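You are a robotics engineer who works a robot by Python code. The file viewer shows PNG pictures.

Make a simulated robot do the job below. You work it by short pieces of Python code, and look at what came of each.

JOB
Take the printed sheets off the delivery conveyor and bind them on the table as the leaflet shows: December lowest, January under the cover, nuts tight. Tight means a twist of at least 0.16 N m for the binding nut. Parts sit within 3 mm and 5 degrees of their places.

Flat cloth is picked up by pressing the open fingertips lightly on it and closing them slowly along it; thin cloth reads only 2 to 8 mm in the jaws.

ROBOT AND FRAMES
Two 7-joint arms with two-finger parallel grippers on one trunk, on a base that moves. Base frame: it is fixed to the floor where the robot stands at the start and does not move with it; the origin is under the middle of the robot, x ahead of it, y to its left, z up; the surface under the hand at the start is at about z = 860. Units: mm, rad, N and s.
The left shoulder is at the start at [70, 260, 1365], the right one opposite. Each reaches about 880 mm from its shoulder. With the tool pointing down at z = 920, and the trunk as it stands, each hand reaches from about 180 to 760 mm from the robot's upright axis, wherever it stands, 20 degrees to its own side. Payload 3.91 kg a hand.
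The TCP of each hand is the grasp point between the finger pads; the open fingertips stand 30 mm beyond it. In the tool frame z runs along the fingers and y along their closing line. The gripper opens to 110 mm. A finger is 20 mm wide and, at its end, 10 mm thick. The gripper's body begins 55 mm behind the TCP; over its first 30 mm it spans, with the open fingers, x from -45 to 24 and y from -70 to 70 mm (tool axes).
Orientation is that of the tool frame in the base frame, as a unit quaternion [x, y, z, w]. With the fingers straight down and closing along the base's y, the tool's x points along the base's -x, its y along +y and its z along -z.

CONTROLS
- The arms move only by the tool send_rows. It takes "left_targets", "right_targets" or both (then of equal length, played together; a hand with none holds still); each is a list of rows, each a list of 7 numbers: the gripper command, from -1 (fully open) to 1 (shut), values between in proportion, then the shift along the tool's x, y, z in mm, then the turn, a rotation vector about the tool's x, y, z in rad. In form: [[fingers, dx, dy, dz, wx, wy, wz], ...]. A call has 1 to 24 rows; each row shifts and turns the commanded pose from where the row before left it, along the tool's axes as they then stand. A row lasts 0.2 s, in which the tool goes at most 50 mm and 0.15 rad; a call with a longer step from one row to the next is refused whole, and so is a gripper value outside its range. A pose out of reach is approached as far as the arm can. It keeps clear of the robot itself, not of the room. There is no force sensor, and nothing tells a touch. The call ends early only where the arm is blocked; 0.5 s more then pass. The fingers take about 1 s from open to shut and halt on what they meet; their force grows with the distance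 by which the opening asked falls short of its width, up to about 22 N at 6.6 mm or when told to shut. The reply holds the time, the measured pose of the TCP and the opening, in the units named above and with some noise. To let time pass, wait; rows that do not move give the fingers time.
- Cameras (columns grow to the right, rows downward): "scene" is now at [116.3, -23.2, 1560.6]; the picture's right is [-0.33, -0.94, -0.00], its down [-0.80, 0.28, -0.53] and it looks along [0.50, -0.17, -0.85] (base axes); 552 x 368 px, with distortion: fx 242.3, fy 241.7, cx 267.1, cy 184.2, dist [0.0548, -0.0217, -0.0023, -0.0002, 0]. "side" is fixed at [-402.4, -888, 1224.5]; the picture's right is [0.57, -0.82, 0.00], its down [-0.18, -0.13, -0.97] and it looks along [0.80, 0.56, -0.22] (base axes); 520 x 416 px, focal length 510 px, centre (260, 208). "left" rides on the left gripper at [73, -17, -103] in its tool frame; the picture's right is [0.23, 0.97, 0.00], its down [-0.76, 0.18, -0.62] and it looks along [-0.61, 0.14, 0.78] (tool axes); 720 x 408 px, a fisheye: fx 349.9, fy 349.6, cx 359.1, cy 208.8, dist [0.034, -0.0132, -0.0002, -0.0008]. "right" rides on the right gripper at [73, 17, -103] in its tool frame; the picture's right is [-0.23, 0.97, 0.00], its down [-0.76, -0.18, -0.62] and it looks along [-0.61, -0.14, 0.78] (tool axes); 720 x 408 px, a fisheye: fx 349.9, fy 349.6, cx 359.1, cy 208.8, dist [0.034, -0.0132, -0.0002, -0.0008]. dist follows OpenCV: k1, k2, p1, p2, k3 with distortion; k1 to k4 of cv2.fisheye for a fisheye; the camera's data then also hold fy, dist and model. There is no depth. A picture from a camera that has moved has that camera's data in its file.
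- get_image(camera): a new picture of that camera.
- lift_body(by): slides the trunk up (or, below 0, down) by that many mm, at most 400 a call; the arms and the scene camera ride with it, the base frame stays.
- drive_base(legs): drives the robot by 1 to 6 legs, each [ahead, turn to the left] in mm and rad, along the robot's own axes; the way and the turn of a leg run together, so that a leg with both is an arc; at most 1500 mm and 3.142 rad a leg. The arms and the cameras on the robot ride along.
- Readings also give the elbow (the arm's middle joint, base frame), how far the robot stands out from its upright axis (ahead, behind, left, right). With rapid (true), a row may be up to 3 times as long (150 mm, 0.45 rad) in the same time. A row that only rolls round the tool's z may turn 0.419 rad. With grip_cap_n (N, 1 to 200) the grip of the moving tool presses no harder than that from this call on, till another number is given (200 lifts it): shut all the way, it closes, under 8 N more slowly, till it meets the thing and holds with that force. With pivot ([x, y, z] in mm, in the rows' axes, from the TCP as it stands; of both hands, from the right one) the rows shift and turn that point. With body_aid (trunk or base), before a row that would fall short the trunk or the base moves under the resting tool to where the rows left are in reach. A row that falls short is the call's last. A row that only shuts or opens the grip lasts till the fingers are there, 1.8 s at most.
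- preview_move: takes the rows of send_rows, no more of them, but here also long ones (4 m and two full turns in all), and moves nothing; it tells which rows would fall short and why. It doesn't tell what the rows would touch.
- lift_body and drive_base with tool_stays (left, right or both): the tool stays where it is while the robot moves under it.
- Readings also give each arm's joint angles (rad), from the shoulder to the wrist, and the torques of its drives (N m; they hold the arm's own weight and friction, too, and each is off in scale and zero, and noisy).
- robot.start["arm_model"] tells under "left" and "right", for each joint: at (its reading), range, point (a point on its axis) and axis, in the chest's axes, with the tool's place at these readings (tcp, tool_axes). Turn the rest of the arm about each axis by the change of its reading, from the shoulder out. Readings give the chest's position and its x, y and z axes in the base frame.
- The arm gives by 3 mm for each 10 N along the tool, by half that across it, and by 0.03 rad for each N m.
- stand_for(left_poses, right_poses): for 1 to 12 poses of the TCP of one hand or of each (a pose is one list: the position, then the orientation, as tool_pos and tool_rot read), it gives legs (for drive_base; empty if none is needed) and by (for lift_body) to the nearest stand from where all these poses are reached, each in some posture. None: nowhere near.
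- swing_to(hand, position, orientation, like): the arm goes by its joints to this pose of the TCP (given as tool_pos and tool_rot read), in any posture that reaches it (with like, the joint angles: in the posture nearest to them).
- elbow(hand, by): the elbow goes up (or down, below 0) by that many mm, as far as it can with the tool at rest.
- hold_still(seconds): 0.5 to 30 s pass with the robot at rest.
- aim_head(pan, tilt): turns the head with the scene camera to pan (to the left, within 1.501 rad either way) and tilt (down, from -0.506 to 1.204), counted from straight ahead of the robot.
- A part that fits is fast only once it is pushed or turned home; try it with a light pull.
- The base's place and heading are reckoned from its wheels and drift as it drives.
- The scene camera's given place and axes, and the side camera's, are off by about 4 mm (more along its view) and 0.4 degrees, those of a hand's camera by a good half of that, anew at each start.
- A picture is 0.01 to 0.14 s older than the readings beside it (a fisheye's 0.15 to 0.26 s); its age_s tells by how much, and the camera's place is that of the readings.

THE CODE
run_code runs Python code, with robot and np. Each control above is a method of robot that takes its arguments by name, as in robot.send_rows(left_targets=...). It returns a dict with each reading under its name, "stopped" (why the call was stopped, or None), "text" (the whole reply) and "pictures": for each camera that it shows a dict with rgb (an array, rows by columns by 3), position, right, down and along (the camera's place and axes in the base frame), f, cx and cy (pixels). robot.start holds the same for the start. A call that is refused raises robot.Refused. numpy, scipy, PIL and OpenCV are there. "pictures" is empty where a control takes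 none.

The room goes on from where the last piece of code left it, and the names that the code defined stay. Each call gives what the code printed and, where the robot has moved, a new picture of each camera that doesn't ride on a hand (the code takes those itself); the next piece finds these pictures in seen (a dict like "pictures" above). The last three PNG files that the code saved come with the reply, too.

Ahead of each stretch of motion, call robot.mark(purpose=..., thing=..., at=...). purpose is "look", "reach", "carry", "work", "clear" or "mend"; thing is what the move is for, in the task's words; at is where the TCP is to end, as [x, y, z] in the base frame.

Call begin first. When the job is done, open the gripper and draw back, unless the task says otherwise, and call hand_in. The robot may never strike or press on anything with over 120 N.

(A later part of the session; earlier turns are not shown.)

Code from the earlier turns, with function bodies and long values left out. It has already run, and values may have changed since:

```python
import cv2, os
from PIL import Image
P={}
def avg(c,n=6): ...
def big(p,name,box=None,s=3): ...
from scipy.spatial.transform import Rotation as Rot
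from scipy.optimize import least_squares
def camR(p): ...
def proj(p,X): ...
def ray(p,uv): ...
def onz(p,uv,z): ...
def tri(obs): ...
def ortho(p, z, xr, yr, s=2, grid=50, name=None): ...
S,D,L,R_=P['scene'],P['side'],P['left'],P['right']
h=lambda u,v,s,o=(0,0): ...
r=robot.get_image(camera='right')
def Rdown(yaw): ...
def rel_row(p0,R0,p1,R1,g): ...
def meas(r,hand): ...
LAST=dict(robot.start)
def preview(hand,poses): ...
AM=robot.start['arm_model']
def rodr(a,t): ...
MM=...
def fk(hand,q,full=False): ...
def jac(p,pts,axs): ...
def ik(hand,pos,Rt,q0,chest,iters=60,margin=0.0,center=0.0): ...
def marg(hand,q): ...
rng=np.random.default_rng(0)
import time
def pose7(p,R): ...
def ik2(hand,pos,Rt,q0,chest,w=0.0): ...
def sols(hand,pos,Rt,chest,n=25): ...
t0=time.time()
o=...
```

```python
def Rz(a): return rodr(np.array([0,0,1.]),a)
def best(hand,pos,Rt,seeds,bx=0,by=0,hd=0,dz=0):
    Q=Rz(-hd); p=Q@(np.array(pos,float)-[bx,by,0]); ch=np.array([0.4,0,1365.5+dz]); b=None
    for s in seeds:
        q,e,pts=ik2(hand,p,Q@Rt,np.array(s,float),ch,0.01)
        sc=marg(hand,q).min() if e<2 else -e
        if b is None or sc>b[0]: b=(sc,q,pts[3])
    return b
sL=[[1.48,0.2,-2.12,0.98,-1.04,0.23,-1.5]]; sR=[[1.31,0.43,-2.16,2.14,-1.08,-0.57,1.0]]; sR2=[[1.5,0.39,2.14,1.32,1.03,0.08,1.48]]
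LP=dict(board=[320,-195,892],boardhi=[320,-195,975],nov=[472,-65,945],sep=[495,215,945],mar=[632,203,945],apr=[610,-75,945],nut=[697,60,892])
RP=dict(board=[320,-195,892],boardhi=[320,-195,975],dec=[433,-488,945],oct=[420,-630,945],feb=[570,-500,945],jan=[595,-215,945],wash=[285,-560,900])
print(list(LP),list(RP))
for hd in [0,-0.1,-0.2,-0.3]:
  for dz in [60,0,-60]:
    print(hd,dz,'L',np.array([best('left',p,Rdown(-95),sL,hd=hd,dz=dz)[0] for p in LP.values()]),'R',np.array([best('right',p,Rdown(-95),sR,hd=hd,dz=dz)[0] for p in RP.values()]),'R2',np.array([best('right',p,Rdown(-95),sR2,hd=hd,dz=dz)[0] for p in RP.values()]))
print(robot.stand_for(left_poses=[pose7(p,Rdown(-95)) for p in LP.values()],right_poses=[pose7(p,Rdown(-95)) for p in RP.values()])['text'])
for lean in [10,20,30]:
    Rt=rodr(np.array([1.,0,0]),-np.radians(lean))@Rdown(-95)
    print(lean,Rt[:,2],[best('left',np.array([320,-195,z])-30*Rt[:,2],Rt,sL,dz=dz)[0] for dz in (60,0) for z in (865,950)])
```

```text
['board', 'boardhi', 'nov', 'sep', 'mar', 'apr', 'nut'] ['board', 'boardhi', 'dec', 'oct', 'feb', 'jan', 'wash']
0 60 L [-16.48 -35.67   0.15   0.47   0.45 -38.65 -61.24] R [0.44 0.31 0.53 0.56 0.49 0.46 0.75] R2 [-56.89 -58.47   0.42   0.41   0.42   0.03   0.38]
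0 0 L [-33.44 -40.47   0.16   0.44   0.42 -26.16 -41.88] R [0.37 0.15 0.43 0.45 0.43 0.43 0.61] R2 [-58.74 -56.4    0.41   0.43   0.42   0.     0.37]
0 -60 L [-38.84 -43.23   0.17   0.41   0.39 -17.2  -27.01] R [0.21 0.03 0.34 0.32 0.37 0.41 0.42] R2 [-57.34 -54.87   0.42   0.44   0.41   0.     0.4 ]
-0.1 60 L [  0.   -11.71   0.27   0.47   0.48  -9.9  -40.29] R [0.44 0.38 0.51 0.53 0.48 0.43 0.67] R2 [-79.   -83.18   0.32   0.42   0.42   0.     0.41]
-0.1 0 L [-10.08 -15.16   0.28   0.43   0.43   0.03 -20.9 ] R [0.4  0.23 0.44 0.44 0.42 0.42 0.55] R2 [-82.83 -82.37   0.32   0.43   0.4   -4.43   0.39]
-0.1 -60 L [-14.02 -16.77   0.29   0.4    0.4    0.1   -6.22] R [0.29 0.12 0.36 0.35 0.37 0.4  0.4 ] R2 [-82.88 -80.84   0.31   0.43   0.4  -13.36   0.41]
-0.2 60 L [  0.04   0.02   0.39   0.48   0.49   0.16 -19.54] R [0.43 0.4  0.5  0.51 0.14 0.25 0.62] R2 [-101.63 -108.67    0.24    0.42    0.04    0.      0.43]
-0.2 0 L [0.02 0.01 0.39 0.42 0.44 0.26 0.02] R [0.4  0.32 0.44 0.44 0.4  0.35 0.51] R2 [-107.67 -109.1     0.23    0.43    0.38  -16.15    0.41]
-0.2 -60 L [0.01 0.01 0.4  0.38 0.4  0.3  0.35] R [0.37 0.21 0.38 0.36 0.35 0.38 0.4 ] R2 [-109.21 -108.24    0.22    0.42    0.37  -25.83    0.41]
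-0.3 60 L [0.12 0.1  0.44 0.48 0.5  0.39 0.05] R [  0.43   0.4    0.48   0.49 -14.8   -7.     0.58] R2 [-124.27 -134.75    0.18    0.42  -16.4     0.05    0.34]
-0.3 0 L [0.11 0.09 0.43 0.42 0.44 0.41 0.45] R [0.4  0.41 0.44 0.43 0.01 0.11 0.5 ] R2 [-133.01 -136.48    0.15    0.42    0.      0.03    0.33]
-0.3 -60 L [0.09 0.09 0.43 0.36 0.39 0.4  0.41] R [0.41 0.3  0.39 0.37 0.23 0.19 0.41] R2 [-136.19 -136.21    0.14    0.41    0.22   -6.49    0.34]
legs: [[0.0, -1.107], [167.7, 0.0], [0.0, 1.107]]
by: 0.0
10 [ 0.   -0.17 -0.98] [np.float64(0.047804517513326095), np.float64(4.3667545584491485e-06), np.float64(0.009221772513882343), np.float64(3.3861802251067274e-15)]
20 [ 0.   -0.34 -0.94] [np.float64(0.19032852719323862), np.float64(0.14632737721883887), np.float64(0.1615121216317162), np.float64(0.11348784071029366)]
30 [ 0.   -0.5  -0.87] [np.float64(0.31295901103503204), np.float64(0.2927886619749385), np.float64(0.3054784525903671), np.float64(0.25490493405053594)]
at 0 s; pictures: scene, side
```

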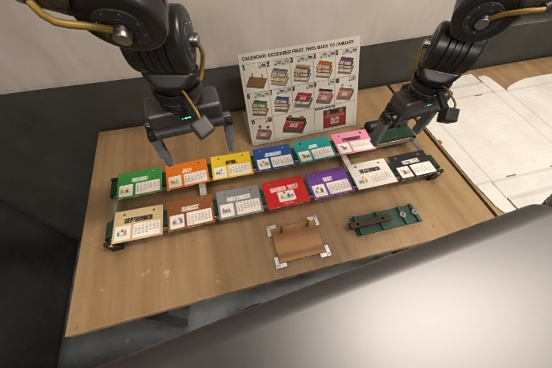

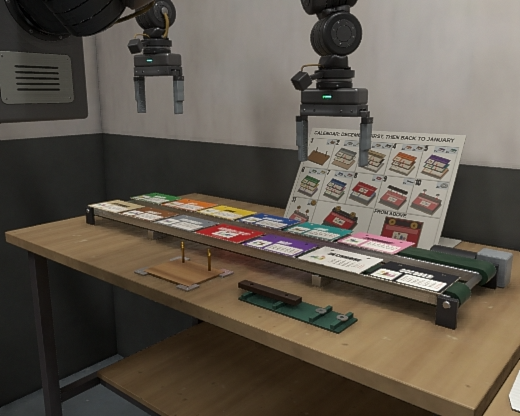

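```python
LP=dict(board=[320,-195,892],boardhi=[320,-195,975],postR=[350,-233,970],nov=[472,-65,945],sep=[495,215,945],mar=[632,203,945],apr=[610,-75,945],nut=[697,60,892])
RP=dict(board=[320,-195,892],boardhi=[320,-195,975],dec=[433,-488,945],oct=[420,-630,945],feb=[570,-500,945],jun=[585,-358,945],jan=[595,-215,945],wash=[285,-560,900])
print(list(LP),list(RP))
for hd,fw in [(-0.25,0),(-0.3,0),(-0.35,0),(-0.3,30),(-0.35,30)]:
  for dz in [0,-40,-80]:
    kw=dict(hd=hd,dz=dz,bx=fw*np.cos(hd),by=fw*np.sin(hd))
    print(hd,fw,dz,'L',np.array([best('left',p,Rdown(-95),sL,**kw)[0] for p in LP.values()]),'R',np.array([best('right',p,Rdown(-95),sR,**kw)[0] for p in RP.values()]))
kw=dict(hd=-0.3,dz=-40)
for k,p in LP.items(): print(k,best('left',p,Rdown(-95),sL,**kw)[1:])
for k,p in RP.items(): print(k,best('right',p,Rdown(-95),sR,**kw)[1:])
print(onz(L,(364,202),875),onz(L,(364,202),865))
```

```text
['board', 'boardhi', 'postR', 'nov', 'sep', 'mar', 'apr', 'nut'] ['board', 'boardhi', 'dec', 'oct', 'feb', 'jun', 'jan', 'wash']
-0.25 0 0 L [0.06 0.05 0.   0.42 0.42 0.44 0.36 0.29] R [0.4  0.36 0.44 0.43 0.25 0.39 0.24 0.5 ]
-0.25 0 -40 L [0.06 0.05 0.   0.43 0.38 0.41 0.38 0.41] R [0.4  0.29 0.4  0.39 0.35 0.38 0.28 0.44]
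-0.25 0 -80 L [0.05 0.05 0.   0.44 0.36 0.38 0.39 0.38] R [0.37 0.23 0.37 0.35 0.33 0.37 0.31 0.37]
-0.3 0 0 L [0.11 0.09 0.05 0.43 0.42 0.44 0.41 0.45] R [0.4  0.41 0.44 0.43 0.01 0.36 0.11 0.5 ]
-0.3 0 -40 L [0.1  0.09 0.05 0.43 0.38 0.4  0.4  0.42] R [0.4  0.33 0.41 0.39 0.17 0.36 0.17 0.44]
-0.3 0 -80 L [0.09 0.1  0.05 0.44 0.34 0.37 0.4  0.4 ] R [0.41 0.27 0.38 0.35 0.26 0.35 0.2  0.38]
-0.35 0 0 L [0.15 0.13 0.09 0.43 0.41 0.44 0.42 0.45] R [  0.4    0.41   0.44   0.42 -10.31   0.13   0.     0.49]
-0.35 0 -40 L [0.14 0.13 0.1  0.43 0.37 0.4  0.41 0.43] R [ 0.4   0.38  0.41  0.39 -3.38  0.29  0.05  0.44]
-0.35 0 -80 L [0.13 0.14 0.1  0.44 0.33 0.36 0.4  0.4 ] R [0.41 0.32 0.39 0.35 0.05 0.33 0.09 0.39]
-0.3 30 0 L [0.09 0.07 0.04 0.43 0.41 0.44 0.42 0.46] R [0.39 0.32 0.44 0.44 0.4  0.4  0.24 0.5 ]
-0.3 30 -40 L [0.08 0.07 0.04 0.43 0.34 0.4  0.42 0.43] R [0.39 0.24 0.41 0.39 0.37 0.39 0.27 0.43]
-0.3 30 -80 L [0.07 0.07 0.04 0.44 0.26 0.37 0.41 0.41] R [0.33 0.18 0.38 0.35 0.35 0.38 0.29 0.37]
-0.35 30 0 L [0.13 0.11 0.09 0.43 0.39 0.44 0.43 0.47] R [0.39 0.37 0.44 0.43 0.31 0.39 0.13 0.49]
-0.35 30 -40 L [0.12 0.11 0.09 0.43 0.3  0.39 0.42 0.44] R [0.39 0.29 0.41 0.4  0.36 0.38 0.17 0.43]
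-0.35 30 -80 L [0.11 0.11 0.09 0.44 0.23 0.35 0.41 0.42] R [0.37 0.23 0.39 0.36 0.34 0.37 0.19 0.38]
board (array([ 1.37, -0.3 , -1.98,  1.51, -1.21, -0.17, -1.11]), array([ 413.25,  120.12, 1243.31]))
boardhi (array([ 1.61, -0.31, -1.94,  1.68, -1.19, -0.  , -0.94]), array([ 422.07,  117.94, 1328.68]))
postR (array([ 1.57, -0.35, -1.92,  1.44, -1.22,  0.05, -1.13]), array([ 415.03,  101.94, 1315.67]))
nov (array([ 1.63,  0.11, -2.11,  1.74, -1.03, -0.03, -1.33]), array([ 449.43,  277.48, 1331.8 ]))
sep (array([ 1.62,  0.9 , -2.13,  2.08, -1.09, -0.21, -1.81]), array([ 326.69,  540.4 , 1322.02]))
mar (array([ 1.62,  0.73, -2.11,  1.51, -1.06,  0.06, -2.14]), array([ 369.94,  493.51, 1323.09]))
apr (array([ 1.58,  0.07, -2.13,  1.13, -1.06,  0.24, -1.81]), array([ 449.64,  259.06, 1312.52]))
nut (array([ 1.43,  0.24, -2.11,  0.8 , -1.05,  0.28, -2.25]), array([ 438.56,  323.55, 1258.52]))
board (array([ 1.47,  0.12, -2.15,  2.01, -1.06, -0.33,  1.62]), array([ 445.61, -279.76, 1272.29]))
boardhi (array([ 1.71,  0.1 , -2.13,  2.18, -1.04, -0.18,  1.77]), array([ 447.88, -273.17, 1362.45]))
dec (array([ 1.61,  0.63, -2.11,  1.48, -1.06,  0.08,  0.65]), array([ 391.55, -462.05, 1323.45]))
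oct (array([ 1.57,  0.73, -2.12,  1.09, -1.08,  0.24,  0.21]), array([ 370.07, -492.16, 1309.5 ]))
feb (array([ 1.47,  0.12, -2.4 ,  0.42, -1.04,  0.69,  0.33]), array([ 444.37, -284.89, 1266.1 ]))
jun (array([ 1.52,  0.04, -2.18,  0.72, -1.1 ,  0.41,  0.59]), array([ 448.03, -247.72, 1289.89]))
jan (array([ 1.51, -0.23, -2.22,  0.65, -1.1 ,  0.45,  0.8 ]), array([ 431.05, -148.62, 1285.55]))
wash (array([ 1.47,  1.05, -2.04,  1.75, -1.03, -0.14,  0.46]), array([ 281.28, -573.38, 1289.75]))
[705.92  61.85 875.  ] [713.33  63.77 865.  ]
at 0 s; pictures: none, as the robot has not moved
```

```python
def show(r):
    for k in ['stopped','t','left_tool_pos','left_tool_rot','left_finger_gap','left_joint angles','right_tool_pos','right_tool_rot','right_finger_gap','right_joint angles','robot x, y, heading','chest position','stands out']:
        if k in r: print(k,r[k])
P0=dict(P)
robot.mark(purpose='reach',thing='December sheet (stand facing the binding board)',at=[433,-488,1030])
r=robot.drive_base(legs=[[0,-0.31]]); show(r)
if not r['stopped']:
    r=robot.lift_body(by=-50); show(r)
LAST=r
```

```text
stopped None
t 1.9
left_tool_pos [433.5, -144.1, 1205.6]
left_tool_rot [0.155, 0.988, 0.001, 0.001]
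left_finger_gap 110.0
left_joint angles [2.224, -0.073, -2.11, 1.801, -0.855, 0.511, -2.831]
right_tool_pos [257.9, -578.0, 1128.0]
right_tool_rot [0.154, 0.988, 0.0, 0.0]
right_finger_gap 109.9
right_joint angles [-0.756, 2.135, 0.447, 2.018, -1.051, 0.199, 2.402]
robot x, y, heading [1.5, -0.4, -0.308]
chest position [-0.9, -0.9, 1365.4]
stands out [506.0, 284.0, 323.0, 658.0]
stopped None
t 3.2
left_tool_pos [433.4, -143.5, 1155.8]
left_tool_rot [0.155, 0.988, 0.0, 0.0]
left_finger_gap 110.0
left_joint angles [2.222, -0.073, -2.107, 1.801, -0.859, 0.51, -2.831]
right_tool_pos [258.7, -577.4, 1078.2]
right_tool_rot [0.154, 0.988, 0.0, 0.0]
right_finger_gap 109.9
right_joint angles [-0.759, 2.133, 0.449, 2.019, -1.052, 0.195, 2.4]
robot x, y, heading [1.5, -0.4, -0.308]
chest position [1.6, -0.3, 1316.3]
stands out [506.0, 284.0, 323.0, 657.0]
at 3 s; pictures: scene, side
```

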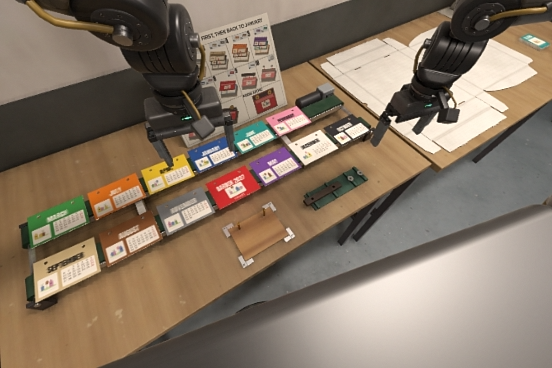

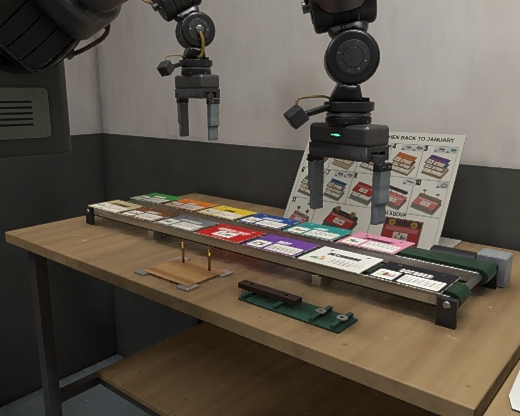

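```python
P1={c:avg(c,5) for c in ['scene','side','left','right']}
big(P1['left'],'a.png',None,2); big(P1['right'],'b.png',None,2)
ortho(P1['right'],875,(230,480),(-680,-300),4,name='c.png');
```

```text
at 3 s; pictures: a.png, b.png, c.png
```

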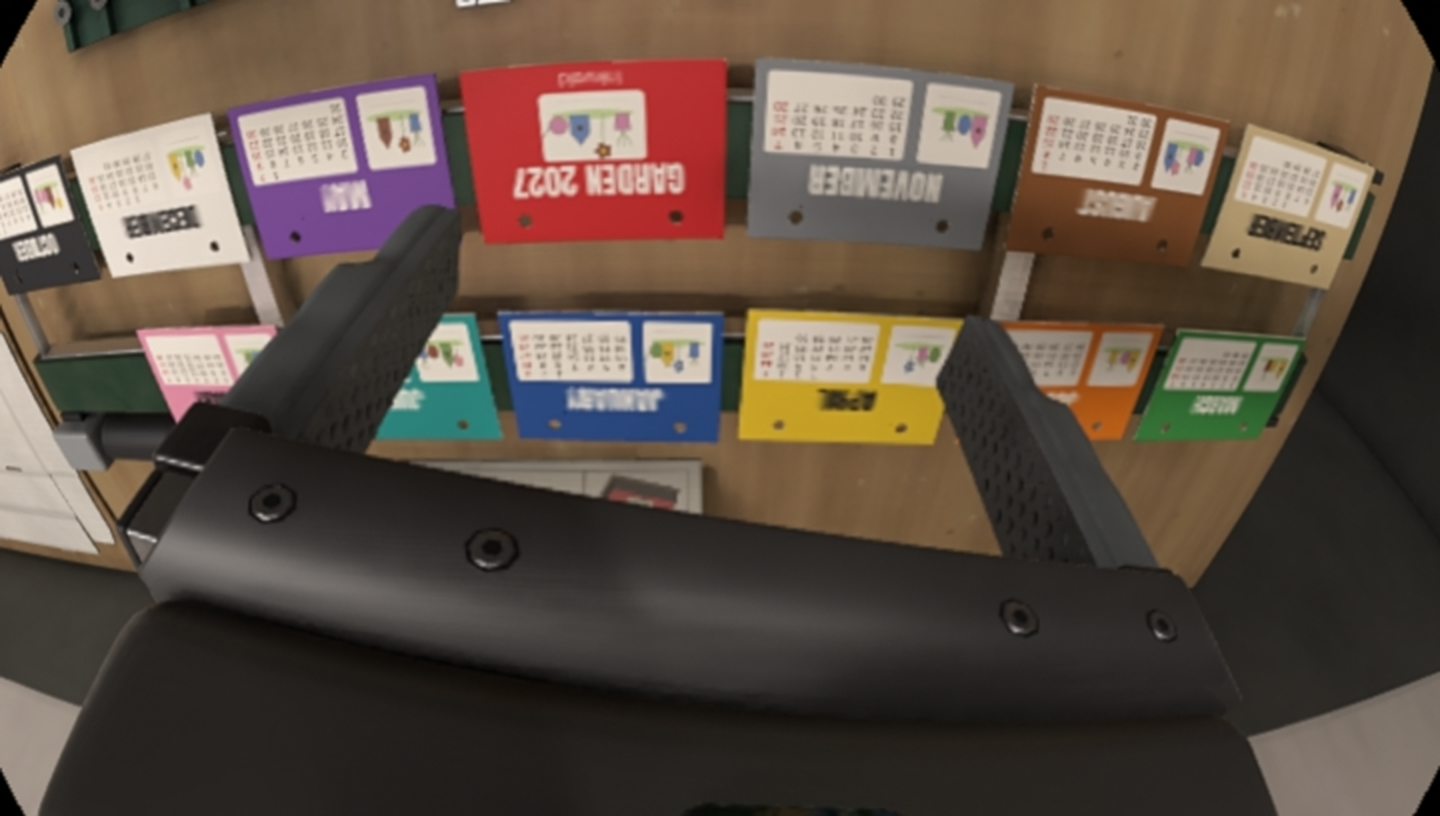

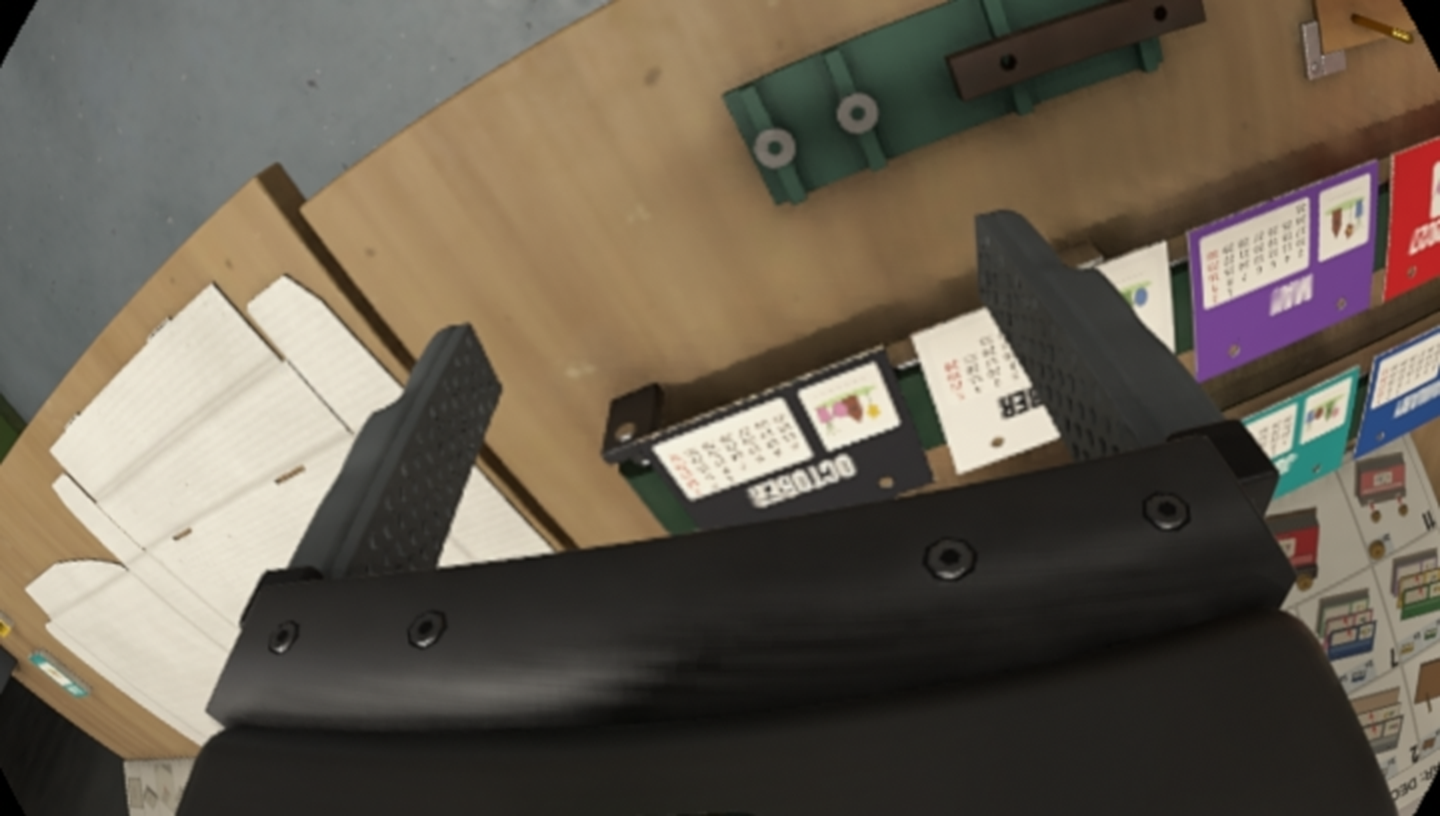

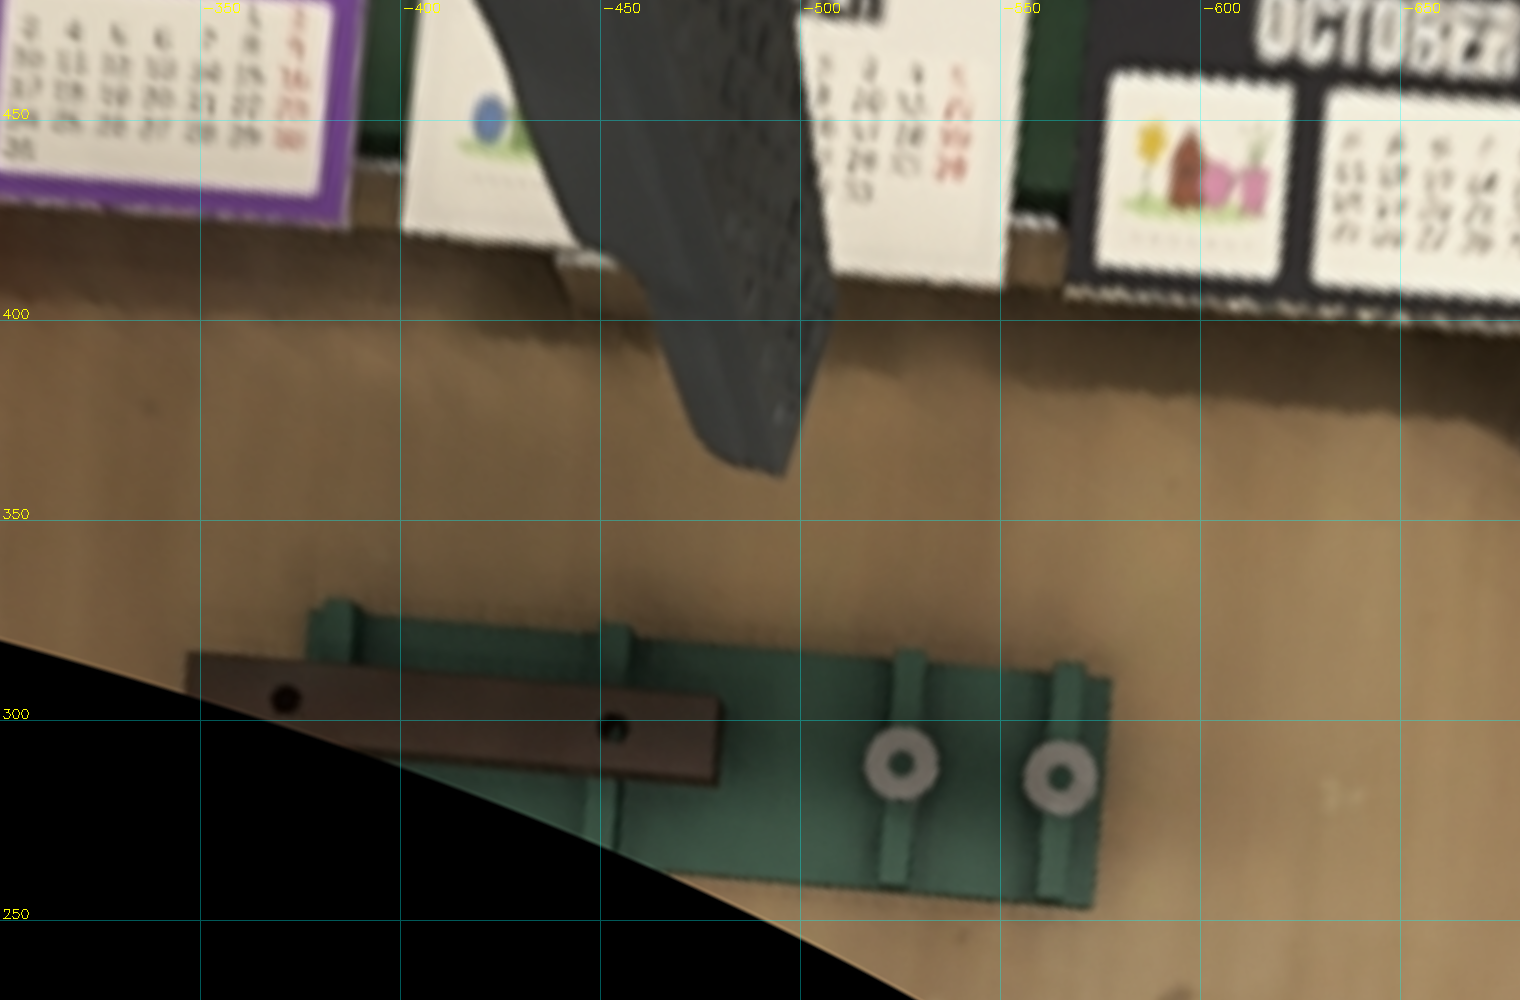

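```python
HD=-0.308; DZ=-50
def toB(p): return Rz(HD)@(np.asarray(p)+[0.4,0,1365.5+DZ])
for zt in (1040,):
    sc,q1,el=best('right',[433,-488,zt],Rdown(-95),sR,hd=HD,dz=DZ); print(sc,q1)
    q0=np.array(LAST['right_joint angles'])
    for s in np.linspace(0,1,11):
        p,T,pts,ax=fk('right',q0+(q1-q0)*s,True); print(round(s,1),toB(p).round(),(Rz(HD)@T)[:,2],'wrist',toB(pts[5]).round(),'elbow',toB(pts[3]).round())
ortho(P1['left'],920,(380,720),(-500,300),2,name='a.png');
```

```text
0.3418952612142907 [ 1.88  0.63 -2.2   1.61 -1.12  0.23  0.73]
0.0 [ 261. -577. 1078.] [ 0. -0. -1.] wrist [ 261. -576. 1268.] elbow [  52. -618. 1451.]
0.1 [ 212. -628. 1079.] [ 0.05  0.02 -1.  ] wrist [ 203. -631. 1269.] elbow [ -20. -628. 1439.]
0.2 [ 175. -645. 1054.] [ 0.11  0.09 -0.99] wrist [ 155. -662. 1243.] elbow [ -73. -634. 1402.]
0.3 [ 164. -633. 1013.] [ 0.16  0.2  -0.97] wrist [ 133. -670. 1197.] elbow [ -99. -637. 1348.]
0.4 [ 182. -598.  971.] [ 0.2   0.32 -0.93] wrist [ 143. -658. 1147.] elbow [ -94. -639. 1292.]
0.5 [ 221. -550.  940.] [ 0.2   0.43 -0.88] wrist [ 182. -632. 1108.] elbow [ -59. -639. 1246.]
0.6 [ 270. -501.  927.] [ 0.16  0.5  -0.85] wrist [ 239. -595. 1089.] elbow [  -2. -637. 1222.]
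0.7 [ 318. -461.  931.] [ 0.09  0.5  -0.86] wrist [ 300. -556. 1094.] elbow [  66. -629. 1225.]
0.8 [ 360. -441.  948.] [ 0.02  0.42 -0.91] wrist [ 356. -521. 1121.] elbow [ 134. -615. 1258.]
0.9 [ 399. -450.  982.] [-0.01  0.25 -0.97] wrist [ 401. -498. 1166.] elbow [ 189. -591. 1318.]
1.0 [ 433. -488. 1040.] [ 0.  0. -1.] wrist [ 433. -488. 1230.] elbow [ 223. -556. 1396.]
at 3 s; pictures: a.png
```

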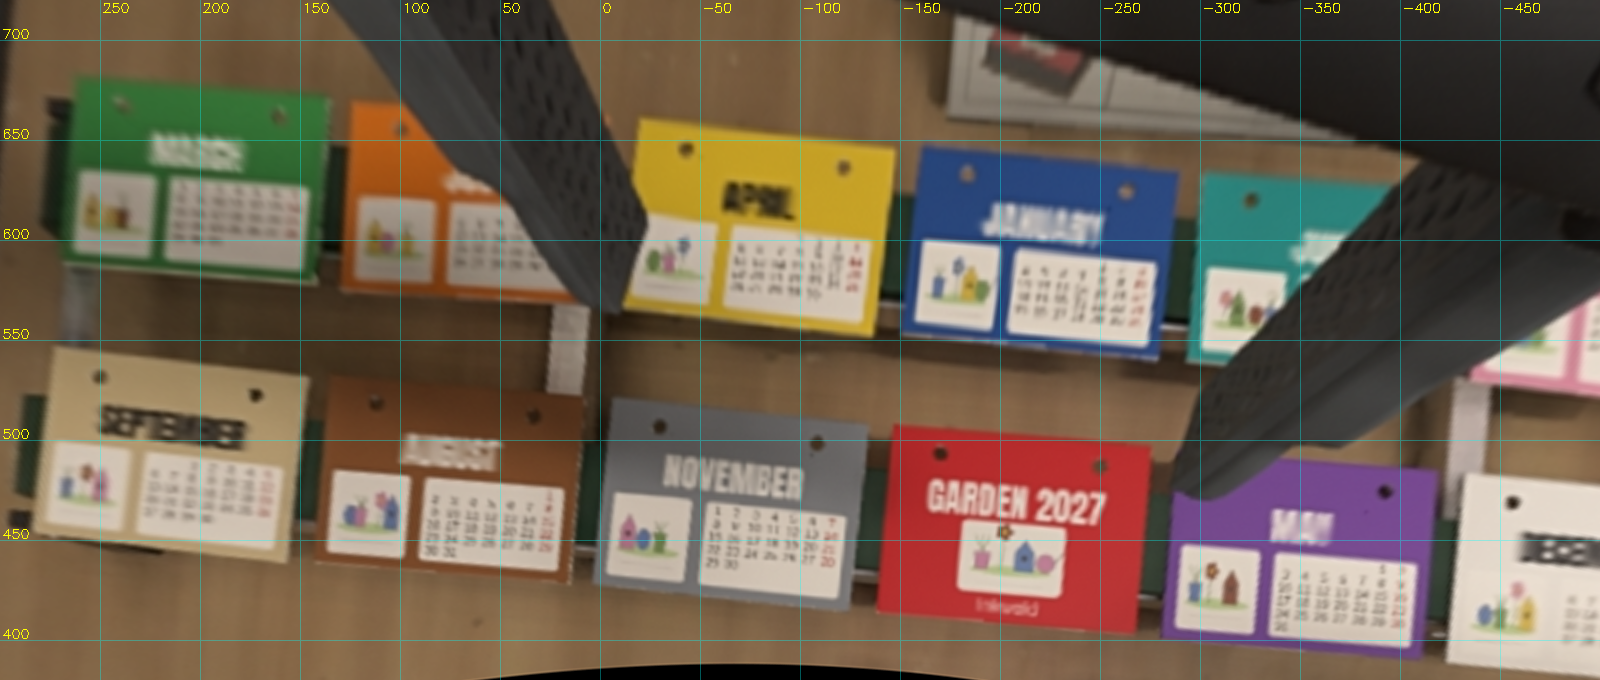

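```python
robot.mark(purpose='reach',thing='December sheet',at=[433,-488,946])
tp=[433,-488,1060]
sc,q1,el=best('right',tp,Rdown(-95),sR,hd=HD,dz=DZ); print(q1)
try:
    r=robot.swing_to(hand='right',position=tp,orientation=pose7(tp,Rdown(-95))[3:],like=list(map(float,q1))); show(r); LAST=r
    pR=avg('right',4); big(pR,'a.png',None,2); ortho(pR,920,(340,560),(-600,-330),5,name='b.png')
except robot.Refused as e: print('refused',e)
```

```text
[ 1.93  0.63 -2.21  1.62 -1.14  0.27  0.74]
stopped None
t 8.9
left_tool_pos [433.7, -142.8, 1155.6]
left_tool_rot [0.155, 0.988, 0.0, 0.0]
left_finger_gap 110.0
left_joint angles [2.224, -0.072, -2.105, 1.801, -0.86, 0.513, -2.833]
right_tool_pos [432.8, -487.6, 1061.2]
right_tool_rot [-0.676, 0.737, 0.003, 0.001]
right_finger_gap 109.9
right_joint angles [1.908, 0.637, -2.159, 1.607, -1.175, 0.26, 0.717]
robot x, y, heading [1.5, -0.4, -0.308]
chest position [-0.3, -0.2, 1313.7]
stands out [632.0, 284.0, 323.0, 548.0]
at 9 s; pictures: scene, side, a.png, b.png
```

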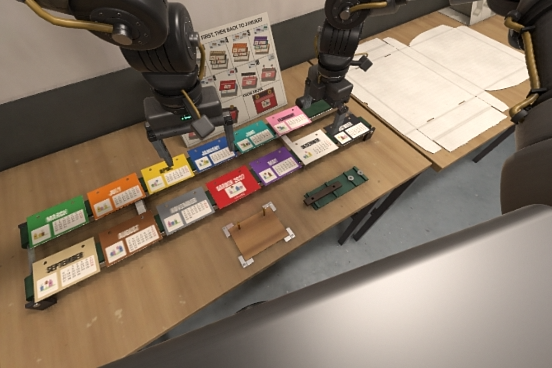

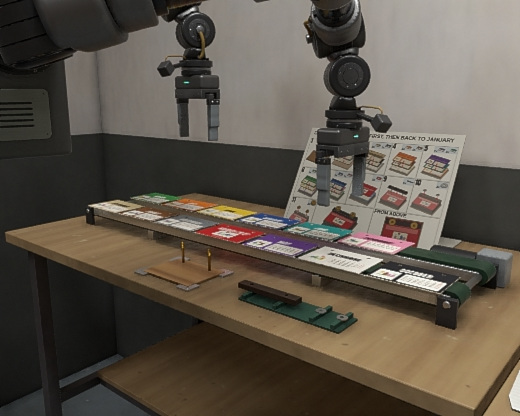

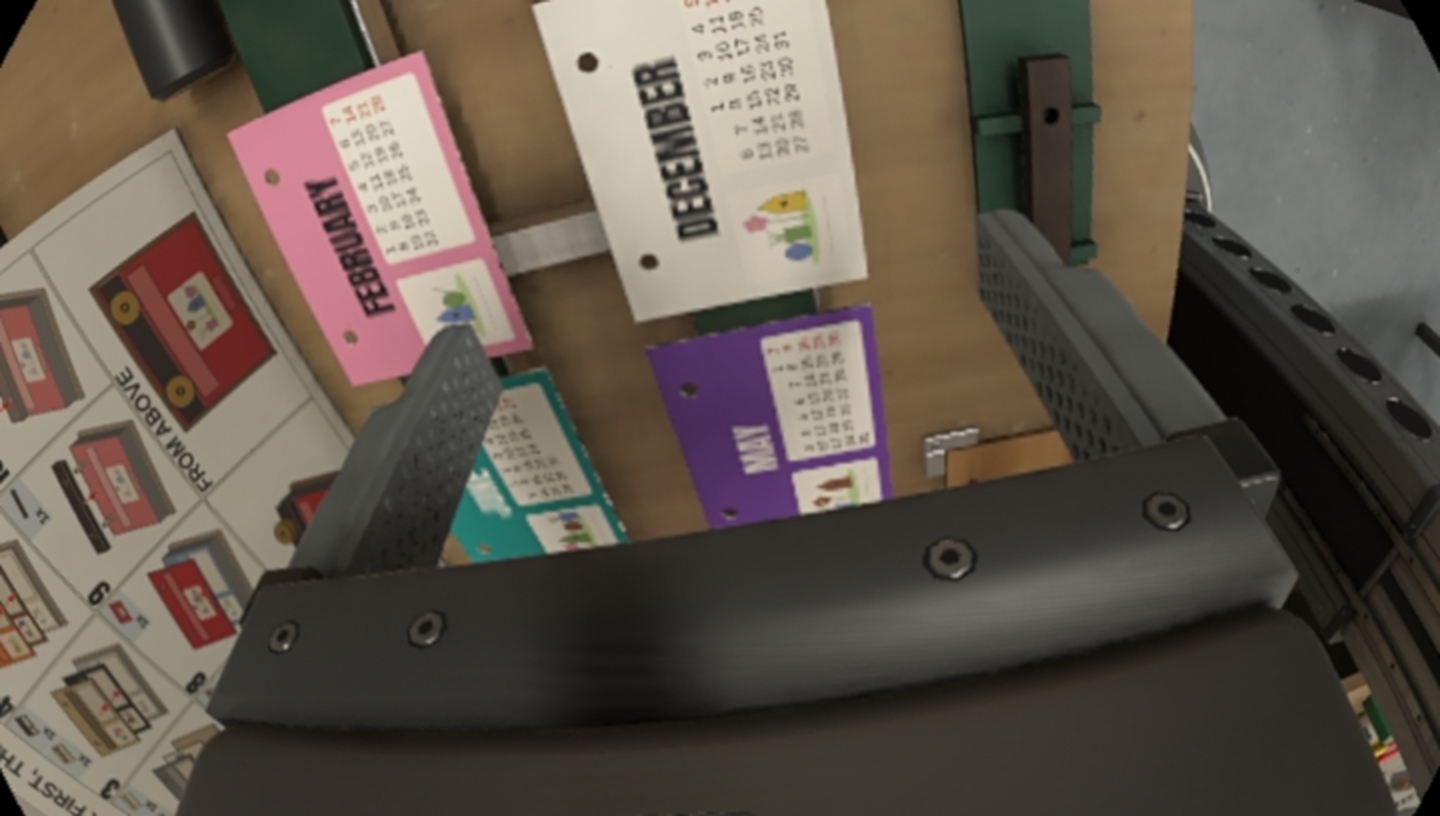

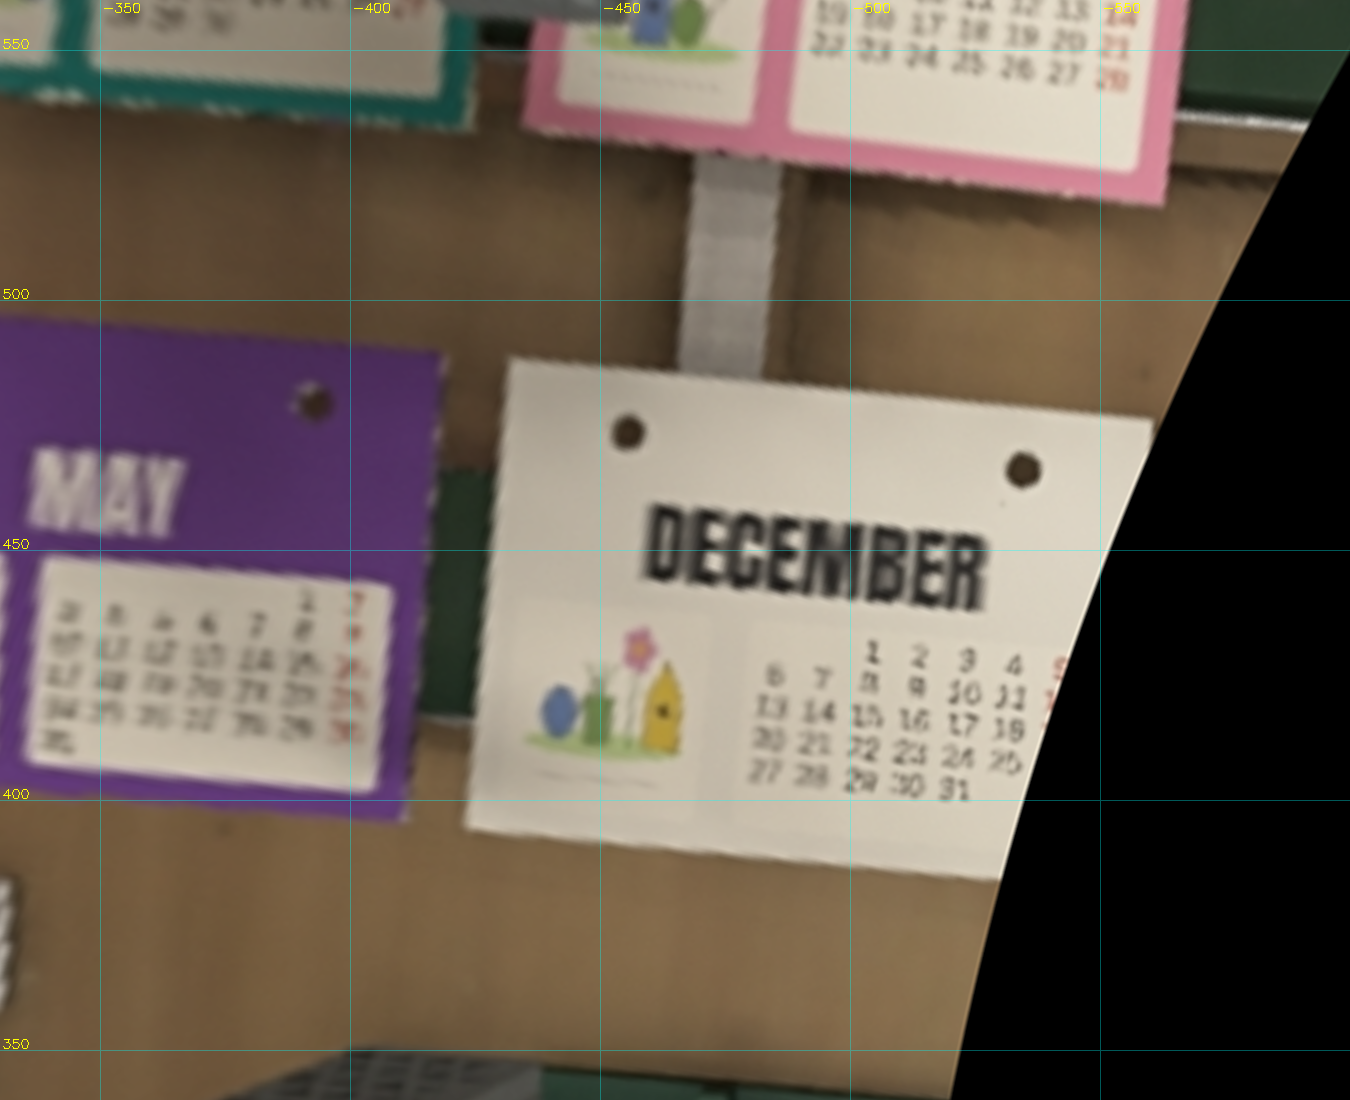

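```python
def cam_in_tool(p,r,hand):
    t,R=meas(r,hand); return R.T@(p['position']-t), camR(p)@R
print(cam_in_tool(pR,LAST,'right')); pL=avg('left',4); print(cam_in_tool(pL,LAST,'left'))
print(cam_in_tool(P0['right'],robot.start,'right')); print(cam_in_tool(P0['left'],robot.start,'left'))
def toolcam(p,hand,r):
    t,Rc=cam_in_tool(p,r,hand); q=dict(p); q['position']=t; q['right'],q['down'],q['along']=Rc; return q
def overlay(p,box,s,lines=(),pts=(),name=None,gamma=1.0,col=(255,0,0)):
    rgb=p['rgb']
    if gamma!=1: rgb=(255*(rgb/255.)**gamma).astype(np.uint8)
    im=np.array(Image.fromarray(rgb).crop(box).resize((int((box[2]-box[0])*s),int((box[3]-box[1])*s)),Image.BICUBIC))
    f=lambda X:((proj(p,X)+.5-np.array(box[:2]))*s-.5)
    for ln in lines:
        ln=np.array(ln,float); X=np.concatenate([np.linspace(a,b,8) for a,b in zip(ln[:-1],ln[1:])])
        cv2.polylines(im,[(f(X)*16).astype(np.int32)],False,col,1,cv2.LINE_AA,4)
    for X in pts:
        u=f(np.array(X,float)); cv2.drawMarker(im,(int(round(u[0])),int(round(u[1]))),col,cv2.MARKER_CROSS,10,1)
    if name: Image.fromarray(im).save(name)
    return im
def fing(g=110):
    o=[]
    for s in (1,-1):
        y=s*g/2; y2=s*(g/2+10)
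        o+=[[(10,y,-30),(10,y,30),(-10,y,30),(-10,y,-30)],[(10,y,30),(10,y2,30),(10,y2,0)]]
    return o
tR=toolcam(pR,'right',LAST); tL=toolcam(pL,'left',LAST)
a=np.hstack([overlay(tR,(180,140,280,260),8,fing(),gamma=.6),overlay(tR,(460,90,560,210),8,fing(),gamma=.6)]); Image.fromarray(a).save('a.png')
a=np.hstack([overlay(tL,(160,90,260,210),8,fing(),gamma=.6),overlay(tL,(440,140,540,260),8,fing(),gamma=.6)]); Image.fromarray(a).save('b.png')
```

```text
(array([  73.7 ,   15.27, -102.36]), array([[-0.23,  0.97,  0.  ],
       [-0.76, -0.18, -0.62],
       [-0.61, -0.14,  0.78]]))
(array([  73.52,  -17.35, -103.4 ]), array([[ 0.23,  0.97,  0.  ],
       [-0.76,  0.18, -0.62],
       [-0.61,  0.14,  0.78]]))
(array([  73.23,   16.25, -102.2 ]), array([[-0.23,  0.97, -0.  ],
       [-0.76, -0.18, -0.62],
       [-0.61, -0.14,  0.78]]))
(array([  72.7,  -16.9, -103. ]), array([[ 0.23,  0.97, -0.  ],
       [-0.76,  0.18, -0.62],
       [-0.61,  0.14,  0.78]]))
at 9 s; pictures: a.png, b.png
```

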